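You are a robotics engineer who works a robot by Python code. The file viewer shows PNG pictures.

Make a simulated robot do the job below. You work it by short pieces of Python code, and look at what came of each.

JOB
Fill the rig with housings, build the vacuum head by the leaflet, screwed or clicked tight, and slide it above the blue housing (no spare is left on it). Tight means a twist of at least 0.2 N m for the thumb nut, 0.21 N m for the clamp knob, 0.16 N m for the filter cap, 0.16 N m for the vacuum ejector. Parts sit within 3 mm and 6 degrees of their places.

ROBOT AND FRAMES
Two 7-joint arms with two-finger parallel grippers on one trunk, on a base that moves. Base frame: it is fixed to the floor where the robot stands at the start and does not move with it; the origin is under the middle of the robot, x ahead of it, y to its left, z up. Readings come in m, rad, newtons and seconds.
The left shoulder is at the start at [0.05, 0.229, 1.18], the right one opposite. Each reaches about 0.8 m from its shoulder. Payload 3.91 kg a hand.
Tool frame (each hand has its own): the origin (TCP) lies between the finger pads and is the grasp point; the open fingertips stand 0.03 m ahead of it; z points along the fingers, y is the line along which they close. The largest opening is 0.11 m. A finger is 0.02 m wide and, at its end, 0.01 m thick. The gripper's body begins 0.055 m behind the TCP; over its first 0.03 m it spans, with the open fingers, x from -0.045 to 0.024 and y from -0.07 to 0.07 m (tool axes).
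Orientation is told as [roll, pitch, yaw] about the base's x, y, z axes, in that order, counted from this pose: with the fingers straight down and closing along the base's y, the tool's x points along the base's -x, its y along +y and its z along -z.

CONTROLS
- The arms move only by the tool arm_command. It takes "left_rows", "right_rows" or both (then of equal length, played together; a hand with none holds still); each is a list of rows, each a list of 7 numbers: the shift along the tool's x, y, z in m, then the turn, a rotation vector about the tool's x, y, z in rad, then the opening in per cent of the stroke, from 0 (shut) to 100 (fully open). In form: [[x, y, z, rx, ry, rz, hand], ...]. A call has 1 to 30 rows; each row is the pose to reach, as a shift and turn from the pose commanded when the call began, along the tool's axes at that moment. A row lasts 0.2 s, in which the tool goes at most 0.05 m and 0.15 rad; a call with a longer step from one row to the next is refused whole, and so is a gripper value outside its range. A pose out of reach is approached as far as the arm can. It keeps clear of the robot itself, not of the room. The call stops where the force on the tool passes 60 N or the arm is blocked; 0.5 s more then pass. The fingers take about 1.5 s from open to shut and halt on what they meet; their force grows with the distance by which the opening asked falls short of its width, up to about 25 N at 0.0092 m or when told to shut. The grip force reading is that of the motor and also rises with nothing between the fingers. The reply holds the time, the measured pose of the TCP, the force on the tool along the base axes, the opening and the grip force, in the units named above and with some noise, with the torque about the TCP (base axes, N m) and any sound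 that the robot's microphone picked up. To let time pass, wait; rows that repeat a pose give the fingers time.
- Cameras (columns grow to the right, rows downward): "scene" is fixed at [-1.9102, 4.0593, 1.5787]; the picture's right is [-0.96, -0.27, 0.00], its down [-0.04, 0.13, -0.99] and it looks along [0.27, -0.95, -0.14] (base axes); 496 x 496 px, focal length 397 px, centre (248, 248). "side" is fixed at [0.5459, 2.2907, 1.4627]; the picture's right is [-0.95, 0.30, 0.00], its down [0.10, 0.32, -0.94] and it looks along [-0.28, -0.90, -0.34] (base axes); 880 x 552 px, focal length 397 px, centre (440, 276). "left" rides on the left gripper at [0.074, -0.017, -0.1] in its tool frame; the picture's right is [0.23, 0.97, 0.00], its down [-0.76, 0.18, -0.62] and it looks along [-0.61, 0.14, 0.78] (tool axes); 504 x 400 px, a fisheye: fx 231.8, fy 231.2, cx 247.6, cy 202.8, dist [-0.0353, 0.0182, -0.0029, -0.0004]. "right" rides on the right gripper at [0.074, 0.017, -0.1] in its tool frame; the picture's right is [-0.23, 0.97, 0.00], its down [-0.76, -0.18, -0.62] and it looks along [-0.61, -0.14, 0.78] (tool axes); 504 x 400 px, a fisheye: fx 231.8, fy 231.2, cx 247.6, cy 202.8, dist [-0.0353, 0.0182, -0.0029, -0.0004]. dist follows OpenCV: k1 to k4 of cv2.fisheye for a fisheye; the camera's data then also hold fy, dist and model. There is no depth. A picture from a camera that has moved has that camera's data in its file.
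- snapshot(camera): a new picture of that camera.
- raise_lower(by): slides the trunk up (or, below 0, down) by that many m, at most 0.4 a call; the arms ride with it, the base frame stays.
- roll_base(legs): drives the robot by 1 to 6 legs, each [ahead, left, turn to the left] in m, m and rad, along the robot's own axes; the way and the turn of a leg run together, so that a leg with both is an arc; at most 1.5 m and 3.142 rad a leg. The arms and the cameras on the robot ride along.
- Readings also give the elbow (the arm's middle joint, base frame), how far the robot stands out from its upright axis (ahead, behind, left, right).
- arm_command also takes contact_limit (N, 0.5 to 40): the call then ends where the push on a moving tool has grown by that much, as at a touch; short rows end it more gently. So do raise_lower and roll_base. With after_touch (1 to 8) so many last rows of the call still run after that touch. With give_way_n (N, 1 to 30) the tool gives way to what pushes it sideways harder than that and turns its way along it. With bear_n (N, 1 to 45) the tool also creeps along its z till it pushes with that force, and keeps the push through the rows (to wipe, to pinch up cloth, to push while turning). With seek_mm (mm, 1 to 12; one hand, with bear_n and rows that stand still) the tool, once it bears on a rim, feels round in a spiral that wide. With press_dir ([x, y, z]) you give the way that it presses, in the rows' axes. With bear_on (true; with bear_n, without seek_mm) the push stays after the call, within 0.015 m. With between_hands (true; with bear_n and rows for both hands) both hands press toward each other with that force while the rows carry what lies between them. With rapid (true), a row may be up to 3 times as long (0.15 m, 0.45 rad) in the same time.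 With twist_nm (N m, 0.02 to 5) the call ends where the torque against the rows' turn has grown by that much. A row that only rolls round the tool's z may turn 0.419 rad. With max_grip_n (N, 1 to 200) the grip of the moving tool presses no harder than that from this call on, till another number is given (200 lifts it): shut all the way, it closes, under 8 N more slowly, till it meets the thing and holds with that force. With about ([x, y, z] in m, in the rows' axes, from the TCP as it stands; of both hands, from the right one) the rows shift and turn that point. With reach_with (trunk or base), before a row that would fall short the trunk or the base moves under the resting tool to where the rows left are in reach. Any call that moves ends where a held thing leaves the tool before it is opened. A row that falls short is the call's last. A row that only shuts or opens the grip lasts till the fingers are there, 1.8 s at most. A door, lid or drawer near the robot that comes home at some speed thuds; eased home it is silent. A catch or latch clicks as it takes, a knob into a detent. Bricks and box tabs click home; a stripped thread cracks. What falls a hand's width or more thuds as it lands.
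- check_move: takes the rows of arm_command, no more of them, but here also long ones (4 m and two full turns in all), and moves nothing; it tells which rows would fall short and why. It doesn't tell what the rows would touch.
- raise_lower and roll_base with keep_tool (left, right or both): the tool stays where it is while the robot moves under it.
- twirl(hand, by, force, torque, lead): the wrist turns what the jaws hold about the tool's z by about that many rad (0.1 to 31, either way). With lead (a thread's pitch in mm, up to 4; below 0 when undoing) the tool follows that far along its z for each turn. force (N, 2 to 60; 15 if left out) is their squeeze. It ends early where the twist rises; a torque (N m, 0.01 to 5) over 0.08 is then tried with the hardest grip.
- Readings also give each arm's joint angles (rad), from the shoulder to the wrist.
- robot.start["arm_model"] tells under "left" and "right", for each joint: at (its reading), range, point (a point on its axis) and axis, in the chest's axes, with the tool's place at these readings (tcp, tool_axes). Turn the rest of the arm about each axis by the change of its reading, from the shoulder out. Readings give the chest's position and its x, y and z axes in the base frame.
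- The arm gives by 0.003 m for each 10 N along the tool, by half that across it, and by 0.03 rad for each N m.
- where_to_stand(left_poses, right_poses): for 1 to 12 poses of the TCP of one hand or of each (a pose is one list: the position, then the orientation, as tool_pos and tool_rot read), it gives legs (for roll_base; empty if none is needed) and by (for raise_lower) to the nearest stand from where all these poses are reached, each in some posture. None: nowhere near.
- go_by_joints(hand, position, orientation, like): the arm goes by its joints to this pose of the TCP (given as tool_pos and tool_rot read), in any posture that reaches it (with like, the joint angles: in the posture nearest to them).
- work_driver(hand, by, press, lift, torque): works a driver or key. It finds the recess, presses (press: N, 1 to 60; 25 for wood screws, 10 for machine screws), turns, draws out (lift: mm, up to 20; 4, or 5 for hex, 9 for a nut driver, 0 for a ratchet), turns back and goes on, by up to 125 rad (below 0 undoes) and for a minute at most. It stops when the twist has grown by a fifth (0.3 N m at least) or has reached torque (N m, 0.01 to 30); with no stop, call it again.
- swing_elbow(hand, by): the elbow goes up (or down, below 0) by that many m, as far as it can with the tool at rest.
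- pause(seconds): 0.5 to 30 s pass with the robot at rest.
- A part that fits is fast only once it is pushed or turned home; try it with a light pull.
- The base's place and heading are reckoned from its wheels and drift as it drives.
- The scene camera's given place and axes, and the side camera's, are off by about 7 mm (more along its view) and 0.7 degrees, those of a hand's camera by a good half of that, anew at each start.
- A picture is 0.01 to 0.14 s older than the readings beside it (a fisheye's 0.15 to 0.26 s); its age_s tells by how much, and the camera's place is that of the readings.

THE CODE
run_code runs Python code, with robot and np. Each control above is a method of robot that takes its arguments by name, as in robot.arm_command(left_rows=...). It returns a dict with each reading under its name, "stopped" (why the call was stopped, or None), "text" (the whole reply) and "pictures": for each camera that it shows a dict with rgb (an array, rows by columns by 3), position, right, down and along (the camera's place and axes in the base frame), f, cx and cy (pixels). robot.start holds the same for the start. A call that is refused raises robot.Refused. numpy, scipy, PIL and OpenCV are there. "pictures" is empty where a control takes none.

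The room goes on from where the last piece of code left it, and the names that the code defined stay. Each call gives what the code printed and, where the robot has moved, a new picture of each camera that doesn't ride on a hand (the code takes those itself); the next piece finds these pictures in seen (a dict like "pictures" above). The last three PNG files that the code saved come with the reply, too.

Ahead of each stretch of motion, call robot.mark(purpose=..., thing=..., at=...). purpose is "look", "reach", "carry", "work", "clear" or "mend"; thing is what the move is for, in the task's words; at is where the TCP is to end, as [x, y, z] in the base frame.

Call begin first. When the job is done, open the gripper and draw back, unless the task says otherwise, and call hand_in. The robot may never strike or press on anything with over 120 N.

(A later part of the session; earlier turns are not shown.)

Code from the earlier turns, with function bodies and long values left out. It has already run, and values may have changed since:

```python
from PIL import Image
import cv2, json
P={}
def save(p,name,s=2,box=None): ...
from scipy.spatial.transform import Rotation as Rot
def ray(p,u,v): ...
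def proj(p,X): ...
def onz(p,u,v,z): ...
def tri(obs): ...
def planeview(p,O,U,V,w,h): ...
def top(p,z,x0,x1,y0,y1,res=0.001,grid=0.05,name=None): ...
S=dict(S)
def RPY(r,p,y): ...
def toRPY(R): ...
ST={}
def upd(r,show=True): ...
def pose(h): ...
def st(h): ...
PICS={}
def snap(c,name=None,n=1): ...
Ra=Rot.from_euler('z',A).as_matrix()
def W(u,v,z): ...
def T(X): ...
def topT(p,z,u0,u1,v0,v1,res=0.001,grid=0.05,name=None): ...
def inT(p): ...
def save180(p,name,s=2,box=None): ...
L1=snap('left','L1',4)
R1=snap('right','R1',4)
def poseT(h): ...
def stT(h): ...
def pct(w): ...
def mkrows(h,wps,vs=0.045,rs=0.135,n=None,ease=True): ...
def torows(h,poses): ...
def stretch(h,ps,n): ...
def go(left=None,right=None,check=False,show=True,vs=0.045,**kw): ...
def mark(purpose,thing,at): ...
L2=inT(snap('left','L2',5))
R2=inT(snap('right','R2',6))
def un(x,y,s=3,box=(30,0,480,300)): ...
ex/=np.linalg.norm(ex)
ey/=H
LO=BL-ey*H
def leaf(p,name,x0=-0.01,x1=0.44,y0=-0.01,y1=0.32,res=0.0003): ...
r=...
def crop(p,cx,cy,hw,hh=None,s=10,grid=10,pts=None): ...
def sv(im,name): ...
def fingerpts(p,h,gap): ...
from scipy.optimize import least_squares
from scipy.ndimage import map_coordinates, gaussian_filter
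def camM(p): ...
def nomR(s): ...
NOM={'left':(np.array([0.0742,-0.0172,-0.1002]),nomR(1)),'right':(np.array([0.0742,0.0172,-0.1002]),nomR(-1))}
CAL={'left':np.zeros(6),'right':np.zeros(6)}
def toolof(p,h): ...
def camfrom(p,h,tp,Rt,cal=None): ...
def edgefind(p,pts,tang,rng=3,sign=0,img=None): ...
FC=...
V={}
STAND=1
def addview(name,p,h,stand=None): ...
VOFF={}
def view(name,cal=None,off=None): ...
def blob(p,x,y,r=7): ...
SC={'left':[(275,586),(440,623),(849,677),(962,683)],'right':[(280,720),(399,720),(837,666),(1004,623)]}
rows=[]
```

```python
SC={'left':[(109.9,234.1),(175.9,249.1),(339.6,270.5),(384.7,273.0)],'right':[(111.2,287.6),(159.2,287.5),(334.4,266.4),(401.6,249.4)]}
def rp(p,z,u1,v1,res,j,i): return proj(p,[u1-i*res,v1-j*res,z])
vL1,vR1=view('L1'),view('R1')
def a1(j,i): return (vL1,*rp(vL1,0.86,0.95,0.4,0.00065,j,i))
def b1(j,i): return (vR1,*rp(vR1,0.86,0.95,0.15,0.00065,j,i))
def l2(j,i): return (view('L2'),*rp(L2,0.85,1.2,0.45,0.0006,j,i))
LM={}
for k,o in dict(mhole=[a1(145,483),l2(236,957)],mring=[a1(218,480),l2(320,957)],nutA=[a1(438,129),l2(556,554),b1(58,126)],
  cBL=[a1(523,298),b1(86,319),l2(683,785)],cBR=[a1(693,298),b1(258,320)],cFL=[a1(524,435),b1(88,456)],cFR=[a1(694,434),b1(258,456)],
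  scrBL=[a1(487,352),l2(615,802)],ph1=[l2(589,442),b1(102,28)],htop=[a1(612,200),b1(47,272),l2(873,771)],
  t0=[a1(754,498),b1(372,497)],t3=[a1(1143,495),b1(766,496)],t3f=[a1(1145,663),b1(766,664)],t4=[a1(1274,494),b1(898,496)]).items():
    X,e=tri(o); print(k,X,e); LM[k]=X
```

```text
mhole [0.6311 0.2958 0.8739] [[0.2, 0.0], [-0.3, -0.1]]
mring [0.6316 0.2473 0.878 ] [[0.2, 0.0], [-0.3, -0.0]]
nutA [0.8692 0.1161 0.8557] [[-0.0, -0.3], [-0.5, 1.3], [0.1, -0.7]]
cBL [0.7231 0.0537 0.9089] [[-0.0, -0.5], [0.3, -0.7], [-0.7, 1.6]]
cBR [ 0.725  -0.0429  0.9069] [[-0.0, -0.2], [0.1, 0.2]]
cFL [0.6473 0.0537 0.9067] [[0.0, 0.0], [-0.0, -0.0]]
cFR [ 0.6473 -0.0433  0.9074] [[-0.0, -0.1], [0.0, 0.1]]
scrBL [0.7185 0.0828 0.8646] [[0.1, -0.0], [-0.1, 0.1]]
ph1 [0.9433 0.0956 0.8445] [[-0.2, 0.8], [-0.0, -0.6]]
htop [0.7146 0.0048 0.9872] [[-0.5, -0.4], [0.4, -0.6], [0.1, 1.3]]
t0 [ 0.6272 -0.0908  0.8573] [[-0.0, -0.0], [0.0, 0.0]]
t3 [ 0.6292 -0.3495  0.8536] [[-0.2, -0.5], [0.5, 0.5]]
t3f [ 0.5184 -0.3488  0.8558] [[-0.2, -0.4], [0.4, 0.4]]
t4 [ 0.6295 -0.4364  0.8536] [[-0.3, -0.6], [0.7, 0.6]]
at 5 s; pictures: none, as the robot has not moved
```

```python
for i in range(5):
    LM['tb%d'%i]=np.array([0.628,-0.091-0.0855*i,0.858]); LM['tf%d'%i]=np.array([0.518,-0.091-0.0855*i,0.858])
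for i in range(4):
    LM['sb%d'%i]=np.array([0.601,-0.134-0.0855*i,0.858]); LM['sf%d'%i]=np.array([0.545,-0.134-0.0855*i,0.858])
for k in('t0','t3','t3f','t4'): LM.pop(k)
LM['lab']=np.array([0.508,0.008,0.857]); LM['master']=np.array([0.507,-0.346,0.857]); LM['nutB']=np.array([0.562,0.272,0.858]); LM['ph2']=np.array([1.003,0.096,0.848])
def patch(p,X,hw,res=0.0004):
    n=int(round(hw/res)); return planeview(p,X+np.array([n*res,n*res,0]),[0,-res,0],[-res,0,0],2*n+1,2*n+1).astype(np.float32)
MASK={}
def visible(name,X,hw):
    p=view(name); uv=proj(p,X+hw*np.array([[0,0,0],[1,1,0],[1,-1,0],[-1,1,0],[-1,-1,0]]))
    if (uv[:,0]<3).any() or (uv[:,0]>500).any() or (uv[:,1]<2).any() or (np.hypot(uv[:,0]-247.6,uv[:,1]-202.8)>248).any(): return False
    D=(X-p['position'])@p['tR']
    return D[2]>0 and -D[0]/D[2]<1.08
REF={};OBS={}
def match(k,name,hw=0.012,sr=0.008,thr=0.8,res=0.0004):
    X=LM[k]
    if not visible(name,X,hw): return None
    p=view(name)
    if k not in REF: REF[k]=name; OBS[(k,name)]=proj(p,X); return 1
    pr=view(REF[k]); Xr=onz(pr,*OBS[(k,REF[k])],X[2])
    a=patch(pr,Xr,hw); b=patch(p,X,hw+sr)
    if name==REF[k]: return 1
    m=cv2.matchTemplate(b,a,cv2.TM_CCOEFF_NORMED); i,j=np.unravel_index(m.argmax(),m.shape)
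    if m[i,j]<thr or min(i,j)==0 or i==m.shape[0]-1 or j==m.shape[1]-1: return None
    di=0.5*(m[i-1,j]-m[i+1,j])/(m[i-1,j]-2*m[i,j]+m[i+1,j]); dj=0.5*(m[i,j-1]-m[i,j+1])/(m[i,j-1]-2*m[i,j]+m[i,j+1])
    c=(m.shape[0]-1)/2
    OBS[(k,name)]=proj(p,X-np.array([(i+di-c)*res,(j+dj-c)*res,0])); return m[i,j]
LM.pop('htop')
HW={'lab':0.02,'master':0.018}
for k in LM:
    order=sorted(['L1','R1','L2'],key=lambda n:np.linalg.norm(view(n)['position']-LM[k]))+['L0','R0']
    out={n:match(k,n,0.018 if k[:2] in('tb','tf') else HW.get(k,0.011),0.012 if n[1]=='0' else 0.008,0.85) for n in order}
    print(k,{n:round(float(v),2) for n,v in out.items() if v})
def BA(names=None,verbose=True,fixcal=False):
    names=names or list(V)
    cnt={}
    for (k,n) in OBS:
        if n in names: cnt[k]=cnt.get(k,0)+1
    ks=[k for k in LM if cnt.get(k,0)>1]; stands=sorted({V[n][2] for n in names}); ref=1 if 1 in stands else stands[0]
    byv={n:[k for k in ks if (k,n) in OBS] for n in names}
    tools={n:toolof(V[n][0],V[n][1]) for n in names}
    def unpack(x):
        i=0; cal={'left':x[0:6],'right':x[6:12]}; g=x[12:18]; i=18
        so={s:x[i+3*j:i+3*j+3] for j,s in enumerate(stands)}; i+=3*len(stands)
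        vo={n:x[i+6*j:i+6*j+6] for j,n in enumerate(names)}; i+=6*len(names)
        lm=dict(zip(ks,x[i:].reshape(-1,3))); return cal,g,so,vo,lm
    def totoff(n,so,vo):
        s=so[V[n][2]]; tp=tools[n][0]; d=np.array([s[0]-s[2]*(tp[1]+.2),s[1]+s[2]*(tp[0]-.65),0,0,0,s[2]]); return d+vo[n]
    def res(x,det=False):
        cal,g,so,vo,lm=unpack(x); out=[];dd={}
        for h in cal:
            q=camfrom(V['L1'][0],h,np.zeros(3),np.eye(3),cal[h])
            e=np.concatenate([(proj(q,(np.sign(X[0])*g[0],X[1],X[2]+g[5]))-uv)/0.5 for X,uv in FC[h]]); out.append(e); dd['f'+h]=e*.5
            e=((proj(q,np.array([[g[1],y,g[2]] for y in(-g[3],-g[4],g[4],g[3])]))-np.array(SC[h]))/0.4).ravel(); out.append(e); dd['s'+h]=e*.4
            out+= [cal[h][:3]/0.003,cal[h][3:]/0.005]
            if fixcal: out.append((cal[h]-CAL[h])/1e-5)
        out.append([(g[0]-.01)/.0005,(g[1]-.025)/.003,g[5]/0.0004])
        for s in stands: out.append(so[s]/([1e-5]*3 if s==ref else [.01,.01,.02]))
        for n in names:
            out.append(vo[n]/np.array([.0007]*3+[.002]*3))
            if byv[n]:
                o=totoff(n,so,vo); tp,Rt=tools[n]; q=camfrom(V[n][0],V[n][1],tp+o[:3],Rot.from_rotvec(o[3:]).as_matrix()@Rt,cal[V[n][1]])
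                e=(proj(q,np.array([lm[k] for k in byv[n]]))-np.array([OBS[(k,n)] for k in byv[n]])); dd[n]=e; e=e.ravel()/0.35
                out.append(np.sign(e)*np.sqrt(8*(np.sqrt(1+e**2/4)-1)+1e-12))
        out+=[(lm[k]-LM[k])/0.05 for k in ks]
        return dd if det else np.concatenate(out)
    x0=np.r_[CAL['left'],CAL['right'],GG,np.zeros(3*len(stands)+6*len(names)),np.ravel([LM[k] for k in ks])]
    s=least_squares(res,x0,x_scale=0.001,max_nfev=25); cal,g,so,vo,lm=unpack(s.x)
    cov=np.linalg.inv(s.jac.T@s.jac); sd=np.sqrt(np.diag(cov))
    CAL.update(cal); LM.update(lm); GG[:]=g
    for n in names: VOFF[n]=totoff(n,so,vo)
    SO.update(so)
    if verbose:
        print('cal',cal,'\nsd',sd[:12],'\ng',g,'so',so)
        for n,e in res(s.x,True).items(): print(n,len(e),'rms %.2f max %.2f'%(np.sqrt((e**2).mean()),abs(e).max()),vo.get(n,''))
    return lm
GG=np.array([.01,.025,-.06,.055,.03,0]);SO={}
lm=BA(['L0','R0','L1','R1','L2'])
for k,v in lm.items(): print(k,v)
```

```text
mhole {'L2': 1.0, 'L1': 0.97, 'R0': 0.93}
mring {'L2': 1.0}
nutA {'L2': 1.0}
cBL {'L2': 1.0}
cBR {'L2': 1.0}
cFL {'L1': 1.0, 'R0': 0.85}
cFR {'L1': 1.0}
scrBL {'L2': 1.0}
ph1 {'L2': 1.0, 'R1': 0.9}
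tb0 {'R1': 1.0, 'L1': 0.98, 'L0': 0.89, 'R0': 0.89}
tf0 {'L1': 1.0, 'R0': 0.94}
tb1 {'R1': 1.0, 'L1': 0.93, 'R0': 0.86}
tf1 {'L1': 1.0, 'R0': 0.96}
tb2 {'R1': 1.0, 'L1': 0.95, 'R0': 0.89}
tf2 {'L1': 1.0, 'L0': 0.96, 'R0': 0.96}
tb3 {'R1': 1.0, 'L1': 0.99, 'R0': 0.92}
tf3 {'R1': 1.0}
tb4 {'R1': 1.0, 'L1': 0.97, 'R0': 0.87}
tf4 {'R1': 1.0, 'L0': 0.93}
sb0 {'R1': 1.0, 'L1': 0.95, 'L0': 0.91, 'R0': 0.96}
sf0 {'L1': 1.0, 'R0': 0.96}
sb1 {'R1': 1.0, 'L1': 0.91, 'R0': 0.95}
sf1 {'R1': 1.0, 'L1': 0.94, 'R0': 0.96}
sb2 {'R1': 1.0, 'L1': 0.95, 'R0': 0.94}
sf2 {'R1': 1.0, 'L1': 0.96, 'L0': 0.93, 'R0': 0.96}
sb3 {'R1': 1.0, 'L1': 0.96, 'R0': 0.94}
sf3 {'R1': 1.0, 'L1': 0.96, 'L0': 0.89, 'R0': 0.96}
lab {'L1': 1.0, 'L0': 0.92, 'R0': 0.93}
master {'R1': 1.0}
nutB {'L1': 1.0}
ph2 {'L2': 1.0}
cal {'left': array([-0.0009,  0.001 , -0.0009,  0.005 , -0.0014,  0.0046]), 'right': array([-0.0006, -0.0039,  0.0049, -0.0067,  0.0069, -0.0054])} 
sd [0.0004 0.0003 0.0005 0.0015 0.0026 0.0017 0.0004 0.0003 0.0005 0.0014 0.0026 0.0018] 
g [ 0.0093  0.023  -0.0623  0.0454  0.0249 -0.0001] so {0: array([0.0027, 0.0009, 0.0067]), 1: array([-0., -0., -0.])}
fleft 8 rms 0.28 max 0.65 
sleft 8 rms 0.18 max 0.39 
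fright 8 rms 0.47 max 0.72 
sright 8 rms 0.17 max 0.27 
L0 7 rms 0.07 max 0.17 [-0.0003  0.0001 -0.0002  0.0007  0.0008 -0.0007]
R0 19 rms 0.12 max 0.36 [ 0.0003 -0.0001 -0.0002  0.0007 -0.0001  0.0002]
L1 19 rms 0.09 max 0.29 [-0.0005  0.0001  0.0005 -0.0007  0.0009 -0.0005]
R1 14 rms 0.05 max 0.17 [ 0.0002  0.0003  0.0001  0.0005 -0.0004  0.0003]
L2 2 rms 0.09 max 0.17 [ 0.0002 -0.0003 -0.0002 -0.0009 -0.0007  0.0001]
mhole [0.6315 0.2961 0.8694]
cFL [0.6432 0.0511 0.9153]
ph1 [0.9381 0.094  0.8515]
tb0 [ 0.6255 -0.0911  0.8624]
tf0 [ 0.5164 -0.0914  0.8615]
tb1 [ 0.6261 -0.1757  0.8627]
tf1 [ 0.5164 -0.1773  0.8608]
tb2 [ 0.6266 -0.2605  0.8621]
tf2 [ 0.5162 -0.2628  0.8612]
tb3 [ 0.6272 -0.3451  0.8616]
tb4 [ 0.6276 -0.4298  0.8614]
tf4 [ 0.5184 -0.4314  0.8605]
sb0 [ 0.5991 -0.1338  0.8624]
sf0 [ 0.5436 -0.1349  0.8612]
sb1 [ 0.5996 -0.2186  0.8623]
sf1 [ 0.544  -0.2191  0.8622]
sb2 [ 0.6001 -0.3032  0.8621]
sf2 [ 0.5447 -0.3037  0.8619]
sb3 [ 0.6007 -0.3882  0.861 ]
sf3 [ 0.5452 -0.3885  0.8614]
lab [0.5069 0.0065 0.8593]
at 5 s; pictures: none, as the robot has not moved
```

```python
AM=robot.start['arm_model']
def fkc(h,q,pts=False):
    m=AM[h]; R=np.eye(3); t=np.zeros(3); ax=[];pt=[]
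    for i in range(7):
        a=np.array(m['axis'][i]);a=a/np.linalg.norm(a); p=np.array(m['point'][i]); ax.append(R@a); pt.append(R@p+t)
        Ri=Rot.from_rotvec(a*(q[i]-m['at'][i])).as_matrix()
        t=t+R@(p-Ri@p); R=R@Ri
    tp=R@np.array(m['tcp'])+t; TR=R@np.array(m['tool_axes']).T
    return (tp,TR,np.array(ax),np.array(pt)) if pts else (tp,TR)
def chestT(): return T(ST['chest position']),Ra.T@np.array(ST['chest axes']).T
for h in('left','right'):
    c,Rc=chestT(); p,R=fkc(h,ST[h+'_joint angles']); print(c+Rc@p,poseT(h)[0],toRPY(Rc@R),toRPY(poseT(h)[1]))
    pt=np.array(AM[h]['point']); print(np.linalg.norm(pt[3]-pt[1]),np.linalg.norm(pt[5]-pt[3]))
    q=np.array(ST[h+'_joint angles'])
    for e in(0.035,0.3,0.5,0.8):
        q[3]=e; pt=fkc(h,q,True)[3]; print(e,np.linalg.norm(pt[5]-pt[1]))
def PW(p,R): return [*map(float,Ra@np.array(p)),*map(float,toRPY(Ra@R))]
def wts(h,*ps):
    r=robot.where_to_stand(**{h+'_poses':[PW(p,R) for p,R in ps]}); return r['legs'],r['by']
for u in(0.88,0.92,0.96,1.0,1.04,1.08):
    print(u,[wts('left',((u,0.07,0.885),RPY(0,pt,0))) for pt in(0,-0.3,-0.6)])
```

```text
[0.7616 0.137  1.1014] [0.7627 0.1379 1.1013] [-0.0026 -0.1478 -0.0022] [-0.001 -0.147 -0.   ]
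0.31065057540587304 0.30069728964525105
0.035 0.6106438819224504
0.3 0.6091645850508732
0.5 0.6009704486595888
0.8 0.5774656989310772
[ 0.883  -0.5173  1.0949] [ 0.8843 -0.5168  1.0958] [-0.0002 -0.5581 -0.2073] [ 0.    -0.558 -0.206]
0.31061490627463456 0.3007116559097768
0.035 0.6106212942170358
0.3 0.6091418413863603
0.5 0.6009478323637087
0.8 0.5774436640043796
0.88 [([[0.0, 0.0, -0.262]], -0.1), ([[0.0, 0.0, -0.262]], 0.0), ([], 0.0)]
0.92 [([[0.0, 0.0, -0.262]], -0.1), ([[0.0, 0.0, -0.262]], -0.1), ([[0.0, 0.0, -0.262]], 0.0)]
0.96 [([[0.0, 0.15, 0.0], [0.0, 0.0, -1.571]], 0.0), ([[0.0, 0.0, -0.262]], -0.1), ([[0.0, 0.0, -0.262]], -0.1)]
1.0 [([[0.0, 0.225, 0.0], [0.0, 0.0, -1.571]], -0.1), ([[0.0, 0.075, 0.0], [0.0, 0.0, -1.571]], -0.1), ([[0.0, 0.0, -0.262]], -0.1)]
1.04 [([[0.0, 0.225, 0.0], [0.0, 0.0, -1.571]], -0.1), ([[0.0, 0.225, 0.0], [0.0, 0.0, -1.571]], -0.1), ([[0.0, 0.075, 0.0], [0.0, 0.0, -1.571]], -0.1)]
1.08 [(None, None), ([[0.0, 0.225, 0.0], [0.0, 0.0, -1.571]], -0.1), ([[0.0, 0.15, 0.0], [0.0, 0.0, -1.571]], -0.1)]
at 5 s; pictures: scene, side
```

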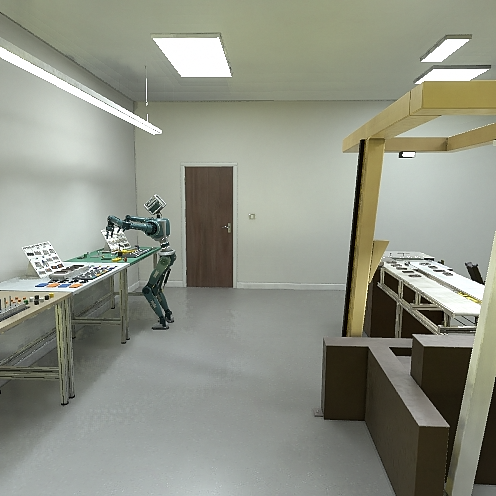

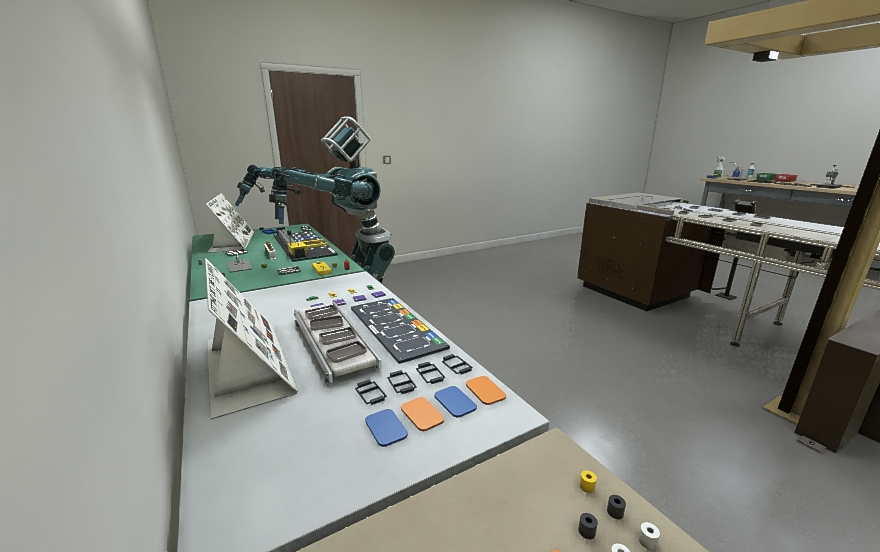

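```python
import io,contextlib
for u in(0.88,0.91,0.94,0.97,1.0):
    r=robot.where_to_stand(left_poses=[PW((u,0.08,0.885),RPY(0,0,0))],right_poses=[PW((u,-0.38,0.885),RPY(0,0,0))]); print(u,r['legs'],r['by'])
vS=inT(S)
print('sil',tri([(view('R2'),*un(57,636)),(vS,180+100/5-.4,170+461/5-.4)]), onz(view('R2'),*un(64,648),0.848))
print('cap',onz(view('L2'),*un(861,272),0.848))
sv(np.hstack([crop(vS,225,265,40,30,s=10),crop(view('L2'),150,205,30,30,s=10)]),'a.png')
sv(np.hstack([crop(view('R2'),455,85,35,35,s=10),crop(view('R0'),420,170,35,35,s=10)]),'b.png')
S1=inT(snap('side','S1',6)); sv(crop(S1,350,230,70,70,s=7,grid=20),'c.png')
```

```text
0.88 [] -0.1
0.91 None None
0.94 None None
0.97 None None
1.0 None None
sil (array([ 1.1214, -0.1042,  0.8656]), [[-0.1, -1.3], [-0.6, -0.3]]) [ 1.1331 -0.0922  0.848 ]
cap [1.0907 0.0691 0.848 ]
at 5 s; pictures: scene, side, a.png, b.png, c.png
```

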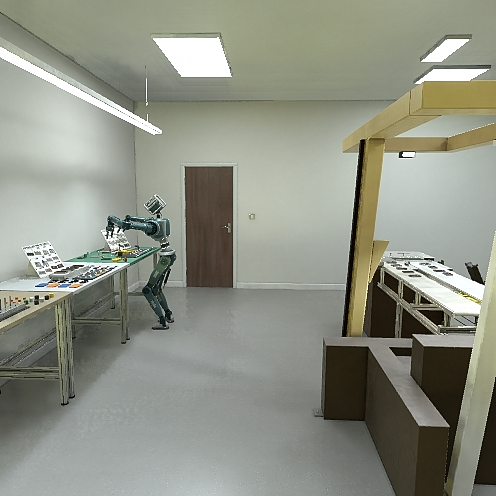

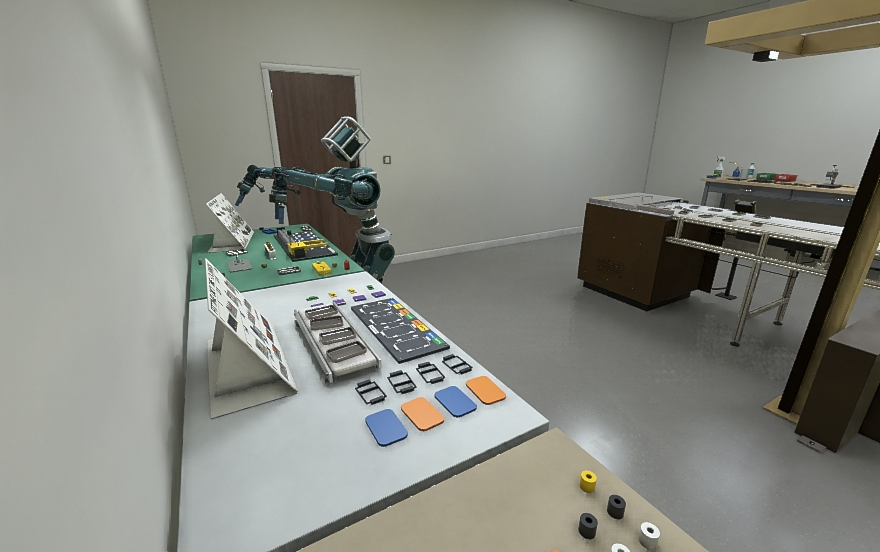

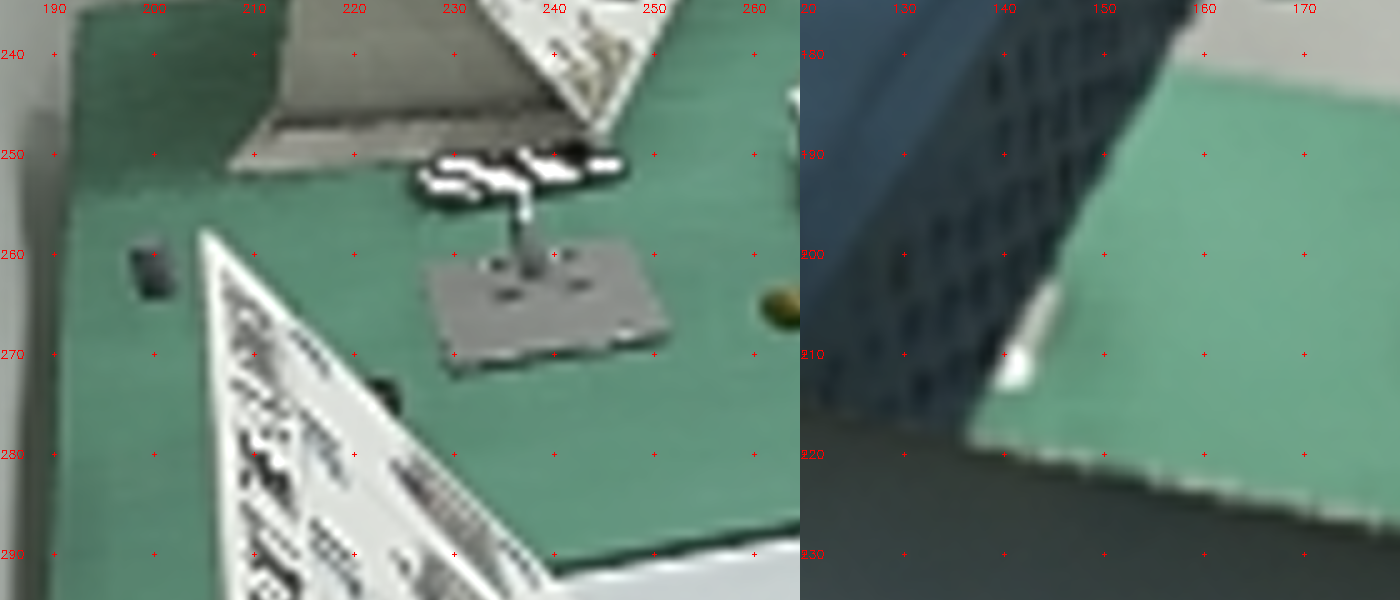

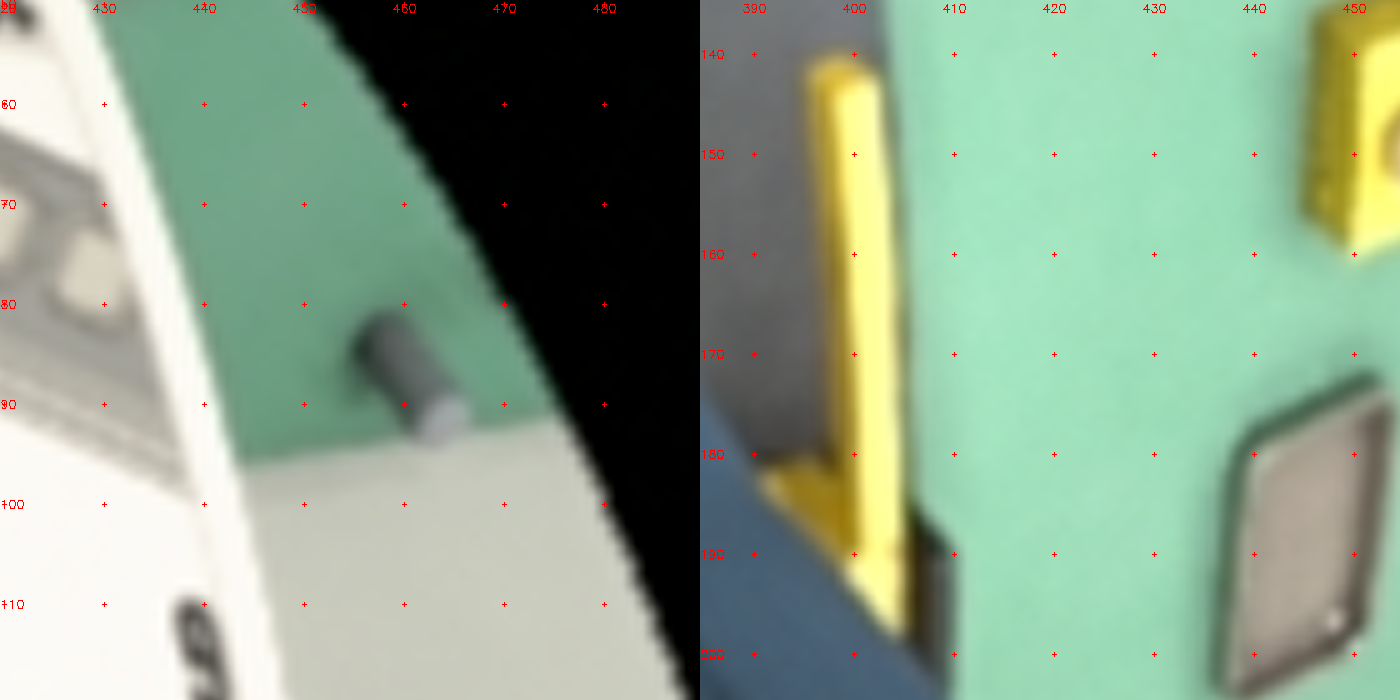

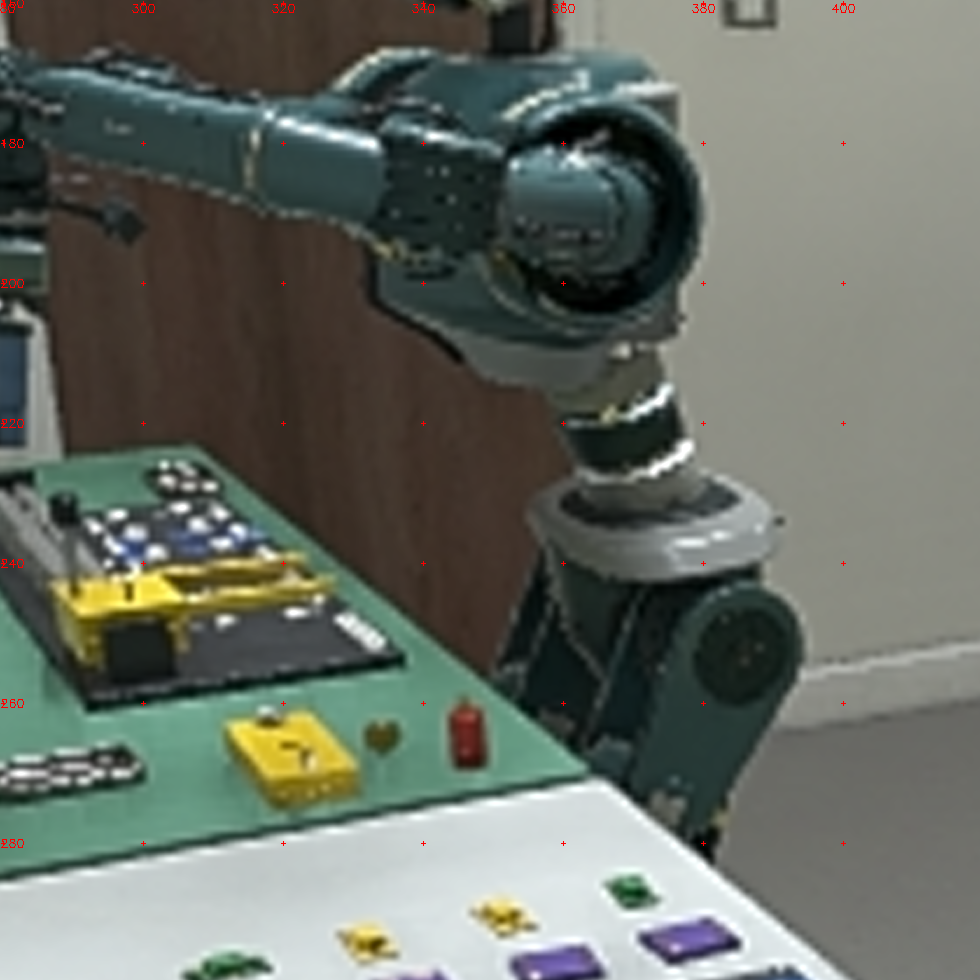

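```python
NV=[2]
def look(h,n=3):
    NV[0]+=1; name=h[0].upper()+str(NV[0])
    robot.snapshot(camera=h)
    addview(name,inT(snap(h,None,n+1)),h); print('view',name); return view(name)
def rrect(c,yaw,a,b,r,z,n=6):
    pts=[]
    for k,(sx,sy) in enumerate([(1,1),(-1,1),(-1,-1),(1,-1)]):
        for t in np.linspace(0,np.pi/2,n):
            an=k*np.pi/2+t; pts.append([sx*(a/2-r)+r*np.cos(an),sy*(b/2-r)+r*np.sin(an)])
    pts=np.array(pts); Rz=np.array([[np.cos(yaw),-np.sin(yaw)],[np.sin(yaw),np.cos(yaw)]])
    return np.c_[pts@Rz.T+np.array(c[:2]),np.full(len(pts),z)]
def circ(c,r,z=None,n=24):
    t=np.linspace(0,2*np.pi,n,endpoint=False); return np.c_[c[0]+r*np.cos(t),c[1]+r*np.sin(t),np.full(n,c[2] if z is None else z)]
def tv(p,c,z,hu=0.07,hv=None,res=0.0002,grid=0.01,polys=(),gain=1.0):
    """top view round c on plane z, with 3D polylines drawn as the camera sees them"""
    hv=hv or hu; u1=c[0]+hu; v1=c[1]+hv; w=int(2*hv/res);h=int(2*hu/res)
    im=planeview(p,[u1,v1,z],[0,-res,0],[-res,0,0],w,h)
    im=np.clip(255*(im/255.)**(1/gain),0,255).astype(np.uint8).copy()
    if grid:
        for x in np.arange(np.ceil((c[0]-hu)/grid)*grid,u1,grid):
            i=int(round((u1-x)/res)); cv2.putText(im,'%d'%round(x*1000),(0,i+4),0,0.4,(255,0,0),1)
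            for y in np.arange(np.ceil((c[1]-hv)/grid)*grid,v1,grid):
                cv2.drawMarker(im,(int(round((v1-y)/res)),i),(255,0,0),cv2.MARKER_CROSS,4,1)
        for y in np.arange(np.ceil((c[1]-hv)/grid)*grid,v1,grid):
            cv2.putText(im,'%d'%round(y*1000),(int(round((v1-y)/res))-15,12),0,0.4,(255,0,0),1)
    o=p['position']
    for X in polys:
        X=np.atleast_2d(X); Y=o+(X-o)*((z-o[2])/(X[:,2]-o[2]))[:,None]
        px=np.round(np.c_[(v1-Y[:,1])/res,(u1-Y[:,0])/res]*16).astype(np.int32)
        if len(px)==1: cv2.circle(im,tuple(int(a) for a in px[0]),32,(255,0,255),-1,cv2.LINE_AA,4)
        else: cv2.polylines(im,[px],True,(255,0,255),1,cv2.LINE_AA,4)
    return im
mark('reach','blue housing',(0.738,-0.655,0.945))
go(left=[((0.77,0.243,0.945),RPY(0,0,0),85)],right=[((0.738,-0.655,0.945),RPY(0,0,-1.245),85)])
vl=look('left');vr=look('right')
sv(np.hstack([tv(vl,(0.77,0.243),0.864),tv(vr,(0.738,-0.655),0.864,gain=1.4)]),'a.png')
sv(np.hstack([tv(view('L2'),(0.77,0.243),0.864),tv(view('R1'),(0.738,-0.655),0.864,gain=1.4)]),'b.png')
sv(np.hstack([cv2.resize(x['rgb'][:300][::-1,::-1],None,fx=1.6,fy=1.6,interpolation=cv2.INTER_CUBIC) for x in(vl,vr)]),'c.png')
```

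```text
left joints allow a turn about the tool's z of: [3.316, -2.618] | right joints allow a turn about the tool's z of: [4.712, -1.222]
left t 7.3 pT [0.7672 0.2448 0.9448] rT [-0.003 -0.007 -0.004] F [ 0.7 -0.4 -0.2] M [-0.04 -0.02 -0.01] gap 0.0935 gf 0.1 
   q [1.543, 1.061, -1.681, 1.47, 1.569, -1.428, 0.398] elT [0.4864 0.3435 1.175 ]
right t 7.3 pT [ 0.7391 -0.6515  0.9425] rT [-0.002  0.001 -1.248] F [ 0.3  0.6 -0.3] M [-0.02 -0.05  0.03] gap 0.0938 gf 0.0 
   q [1.436, 1.25, -1.548, 1.351, -1.59, 1.459, -1.784] elT [ 0.4409 -0.6629  1.1663]
view L3
view R4
at 7 s; pictures: scene, side, a.png, b.png, c.png
```

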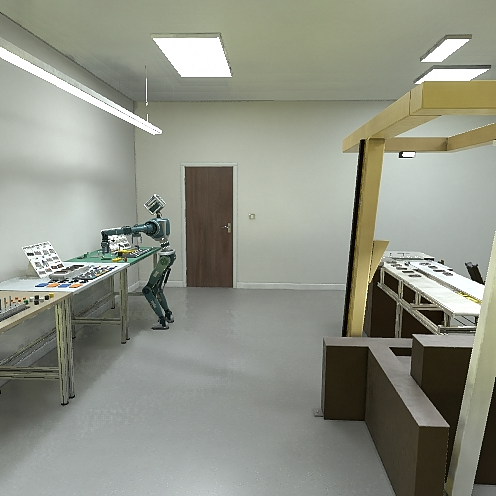

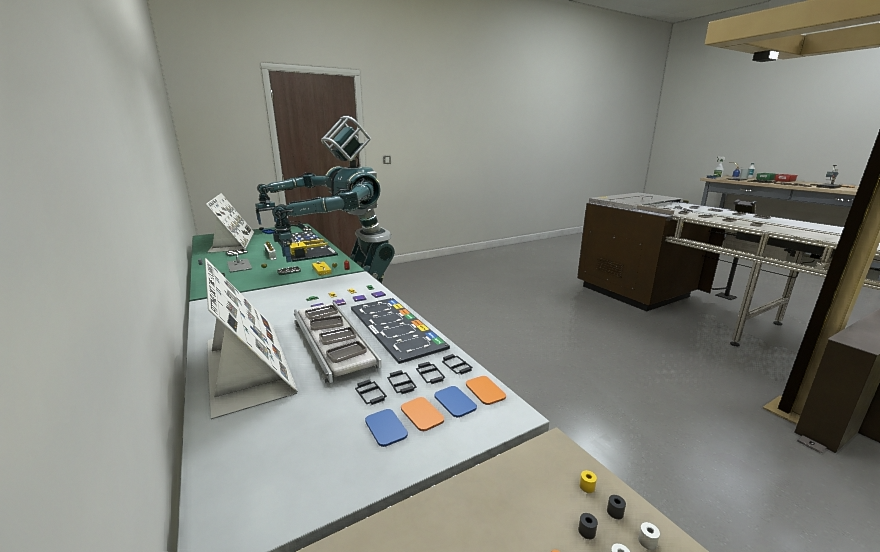

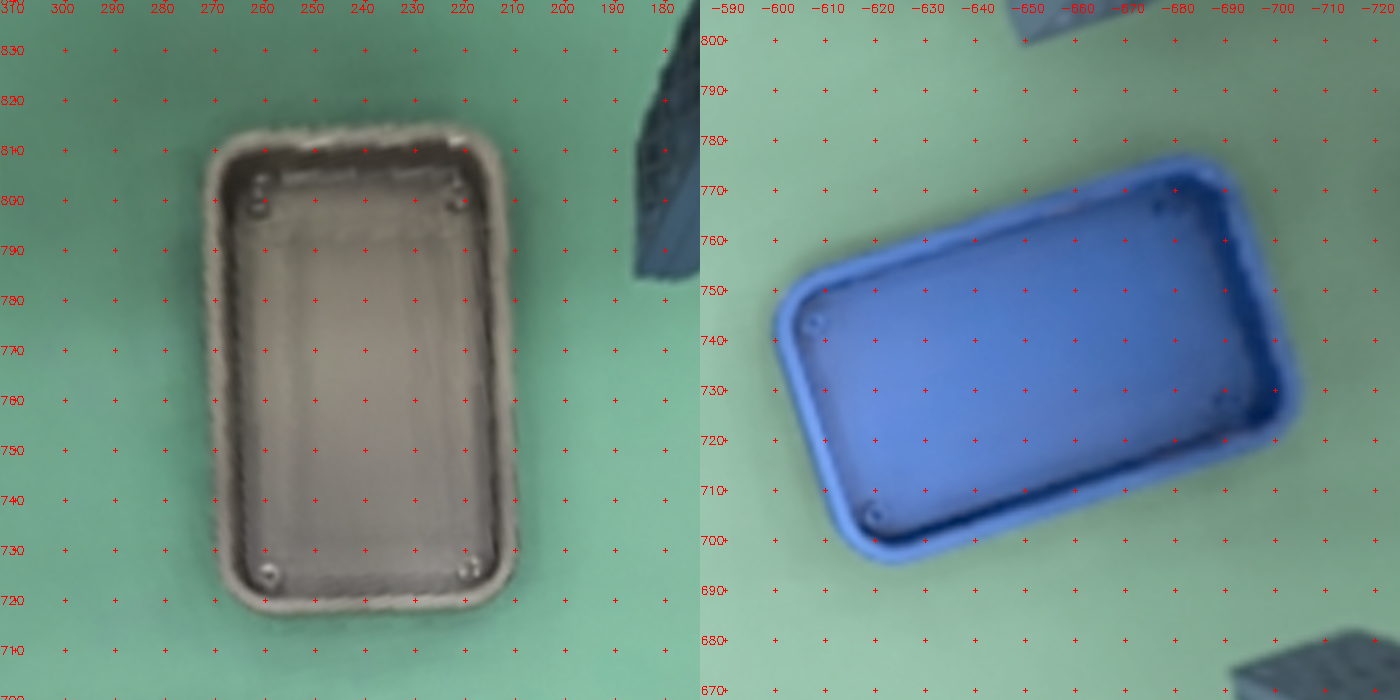

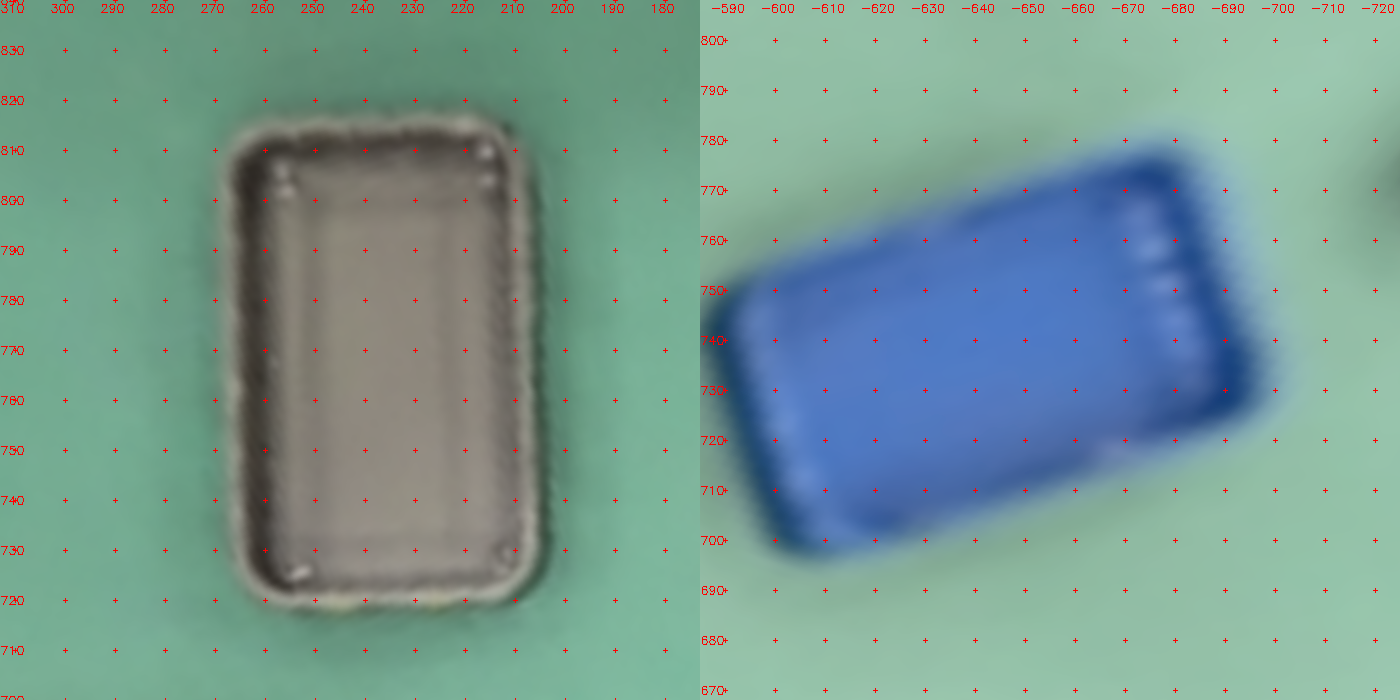

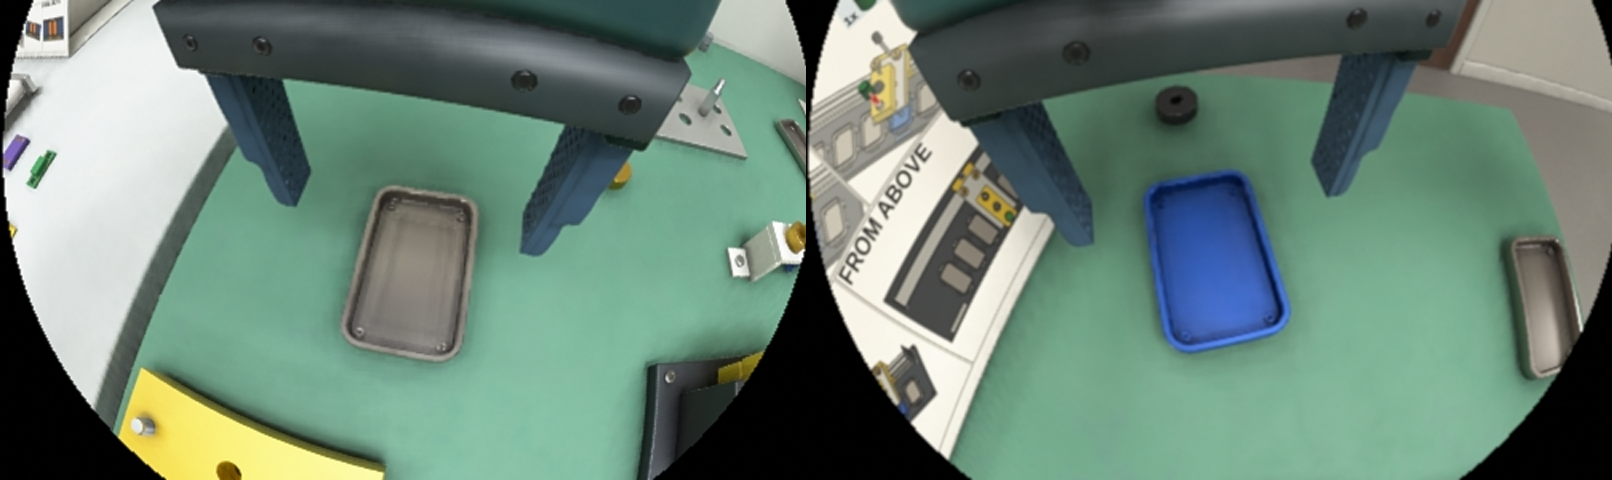

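```python
def fitmodel(views,model,x0,rngs=(4,2.5,1.5,1.5),prior=None,sign=0,imgf=None,verbose=True,minstr=4):
    """model(x, view)-> (pts3d, tang3d). edge-based fit over views"""
    x=np.array(x0,float)
    for rng in rngs:
        data=[]
        for p in views:
            X,Tn=model(x,p); uv=proj(p,X); tg=proj(p,X+1e-4*Tn)-uv
            e,n,s=edgefind(p,uv,tg,rng,sign,None if imgf is None else imgf(p))
            ok=(s>minstr)&(uv[:,1]>3)&(np.hypot(uv[:,0]-247.6,uv[:,1]-202.8)<246)
            data.append((p,e,n,ok))
        def res(x):
            out=[(((proj(p,model(x,p)[0])-e)*n).sum(1))[ok] for p,e,n,ok in data]
            if prior is not None: out.append((x-np.array(x0))/np.array(prior)*0.3)
            return np.concatenate(out)
        s=least_squares(res,x,loss='soft_l1',f_scale=0.4,x_scale=0.001); x=s.x
    if verbose: print('fit',x,'med res %.2f'%np.median(abs(s.fun)),len(s.fun))
    return x
def rrpts(c,yaw,a,b,r,z,n=10):
    P_=[];Tn=[]
    for s in(1,-1):
        for t in np.linspace(-1,1,n+4): P_.append([t*(a/2-r),s*b/2]);Tn.append([-s,0])
        for t in np.linspace(-1,1,n): P_.append([s*a/2,t*(b/2-r)]);Tn.append([0,s])
    for k,(sx,sy) in enumerate([(1,1),(-1,1),(-1,-1),(1,-1)]):
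        if r>0:
          for t in(0.4,0.785,1.17):
            an=k*np.pi/2+t; P_.append([sx*(a/2-r)+r*np.cos(an),sy*(b/2-r)+r*np.sin(an)]);Tn.append([-np.sin(an),np.cos(an)])
    Rz=np.array([[np.cos(yaw),-np.sin(yaw)],[np.sin(yaw),np.cos(yaw)]]); P_=np.array(P_)@Rz.T+np.array(c[:2]);Tn=np.array(Tn)@Rz.T
    return np.c_[P_,np.full(len(P_),z)],np.c_[Tn,np.zeros(len(P_))]
def green(p):
    a=p['rgb'].astype(float); return 200*(a[...,1]-0.5*(a[...,0]+a[...,2]))/(a.sum(2)/3+15)
def hmodel(x,p): return rrpts(x[:2],x[2],x[3],x[4],x[5],x[6])
for n,x0 in(('L3',(0.7665,0.2412,0.03)),('L2',(0.768,0.2373,0.03)),('R4',(0.736,-0.6525,-1.25)),('R1',(0.738,-0.645,-1.25))):
    fitmodel([view(n)],hmodel,[*x0,0.097,0.06,0.011,0.864],prior=[1,1,1,1,1,.002,1e-6],imgf=green)
sv(np.vstack([np.hstack([tv(view(n),c,z,0.03,res=0.00016) for n in ns]) for c,z,ns in(((0.718,0.083),0.855,('L1','L2','L3')),((0.631,0.296),0.868,('L1','L2','L3')),((0.80,-0.005),0.848,('R1','L2','L3')))]),'a.png')
sv(np.vstack([np.hstack([tv(view(n),c,z,hu,res=hu/190,gain=1.5) for n in ns]) for c,z,hu,ns in(((0.775,-0.77),0.862,0.03,('R1','R2','R4')),((0.515,-0.615),0.855,0.06,('R1','R0','R4')),((0.965,-0.015),0.85,0.05,('R1','L2','L3')))]),'b.png')
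```

```text
fit [0.7664 0.2409 0.0339 0.0972 0.0609 0.0126 0.864 ] med res 0.14 67
fit [0.768  0.2372 0.0323 0.0985 0.0625 0.0132 0.864 ] med res 0.09 67
fit [ 0.7363 -0.6526 -1.2573  0.0981  0.0616  0.013   0.864 ] med res 0.09 67
fit [ 0.7372 -0.6415 -1.2692  0.0999  0.0598  0.0152  0.864 ] med res 0.09 67
at 7 s; pictures: a.png, b.png
```

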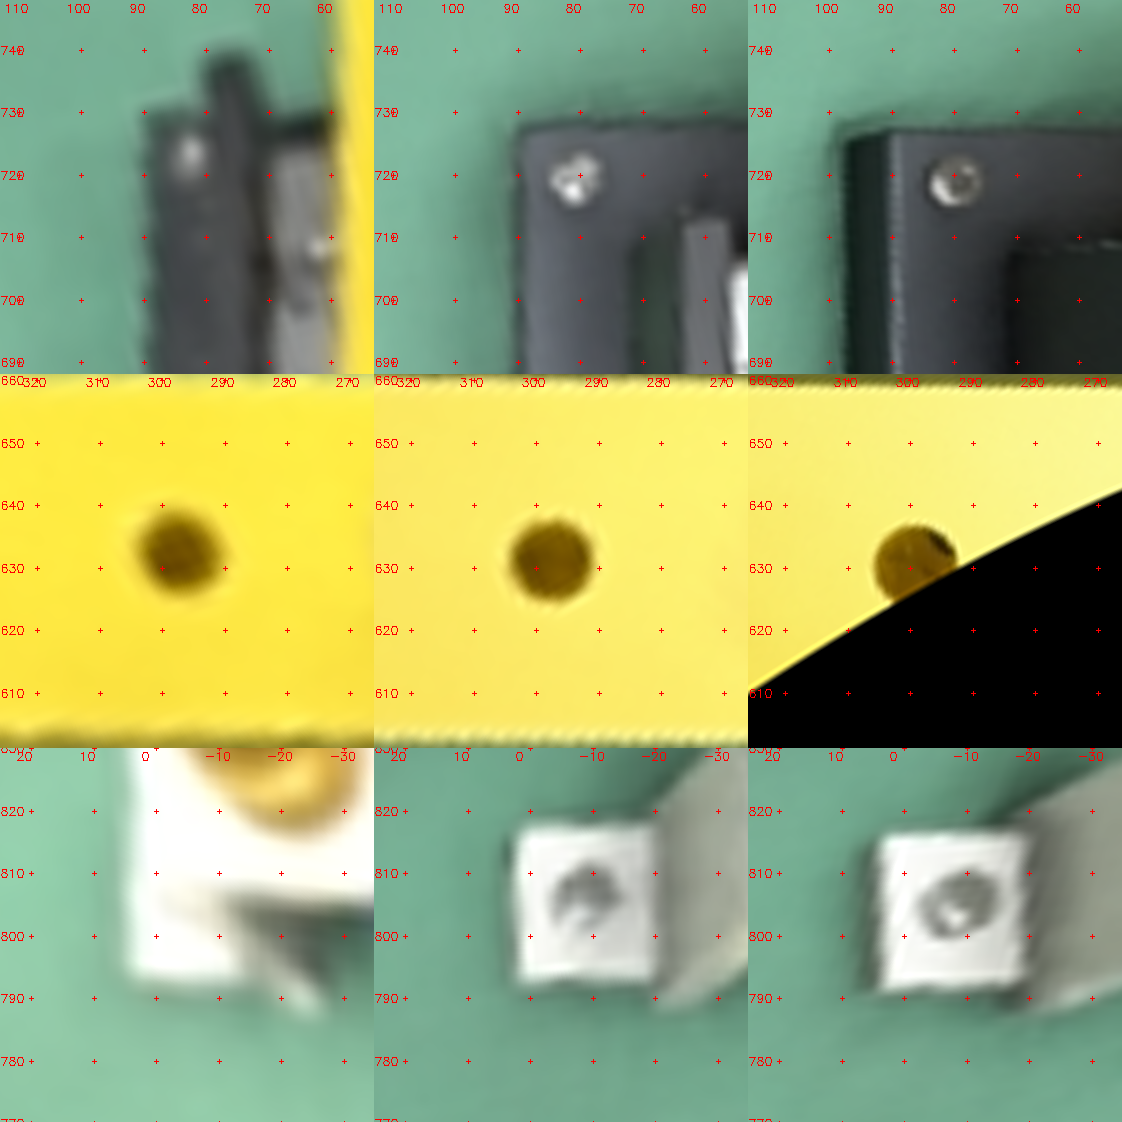

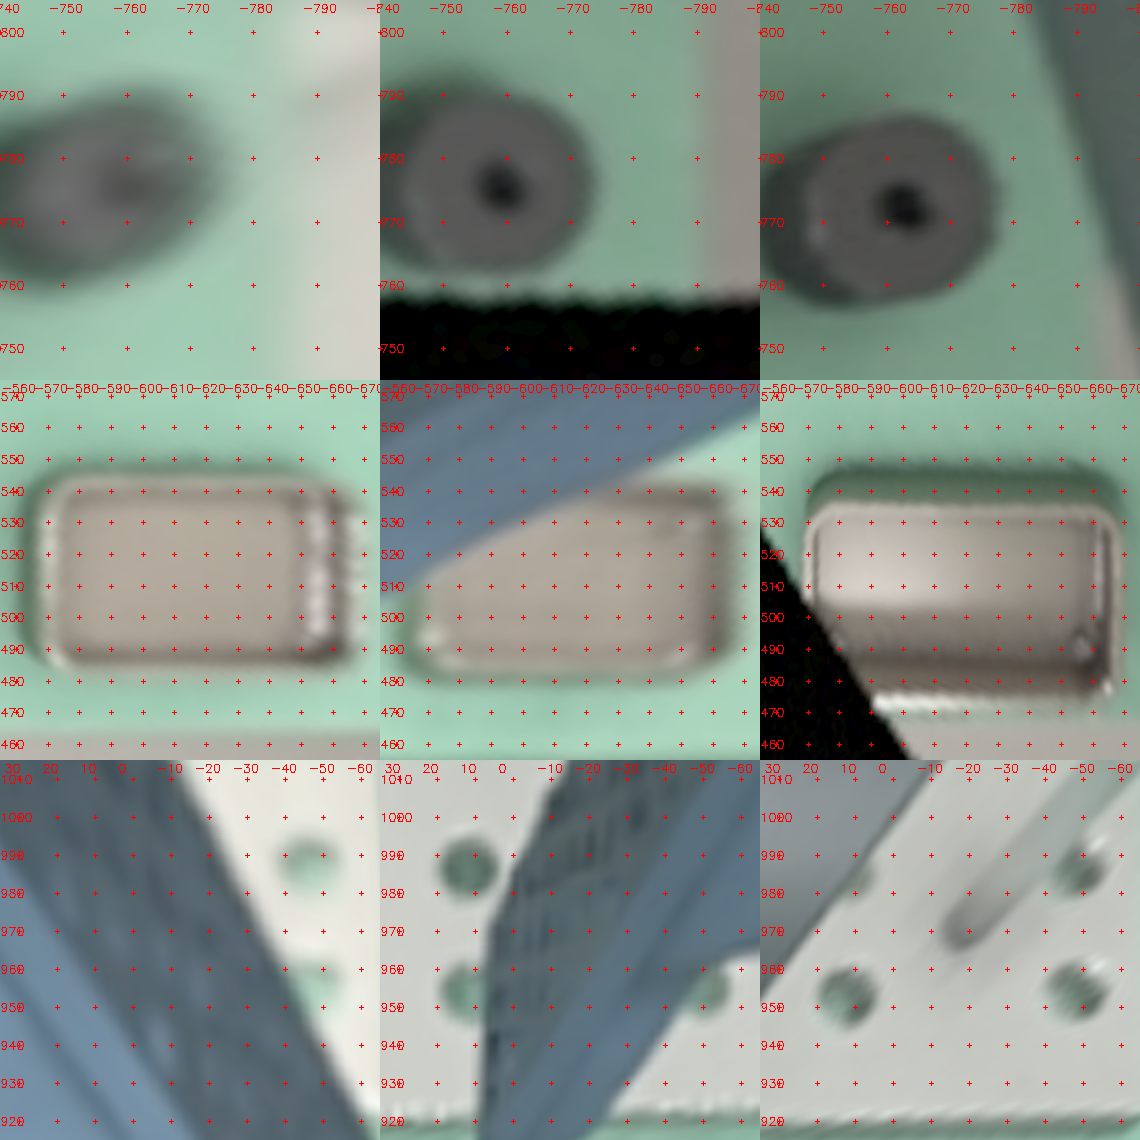

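```python
def ob(k,n,u,v,z):
    OBS[(k,n)]=proj(view(n),[u,v,z]); LM.setdefault(k,np.array([u,v,z]))
for k,z,d in(('rigBL',.855,dict(L1=(.7305,.0897),L2=(.7277,.090),L3=(.7268,.0902))),('scrBL',.855,dict(L1=(.7235,.0825),L2=(.7194,.0808),L3=(.7187,.0798))),
  ('mhole',.868,dict(L1=(.6325,.2973),L2=(.6311,.2975),L3=(.6303,.299))),('rf1',.848,dict(L2=(.8178,.002),L3=(.8163,.0035))),('rf2',.848,dict(L2=(.7928,.0018),L3=(.7912,.0038))),
  ('knob',.862,dict(R1=(.776,-.760),R2=(.7753,-.7592),R4=(.7722,-.7628))),('pH1',.85,dict(R1=(.9888,-.046),L3=(.986,-.0495))),('pH2',.85,dict(L2=(.954,.0115),L3=(.9527,.012)))):
    for n,uv in d.items(): ob(k,n,*uv,z)
def lv(n,x0,x1,y0,y1,res):
    return planeview(view(n),LO+ex*x0+ey*y0,ex*res,ey*res,int(round((x1-x0)/res)),int(round((y1-y0)/res)))
sv(np.vstack([lv(n,0.14,0.44,0.17,0.31,0.0003) for n in('R1','R2','R4')]),'a.png')
```

```text
at 7 s; pictures: a.png
```

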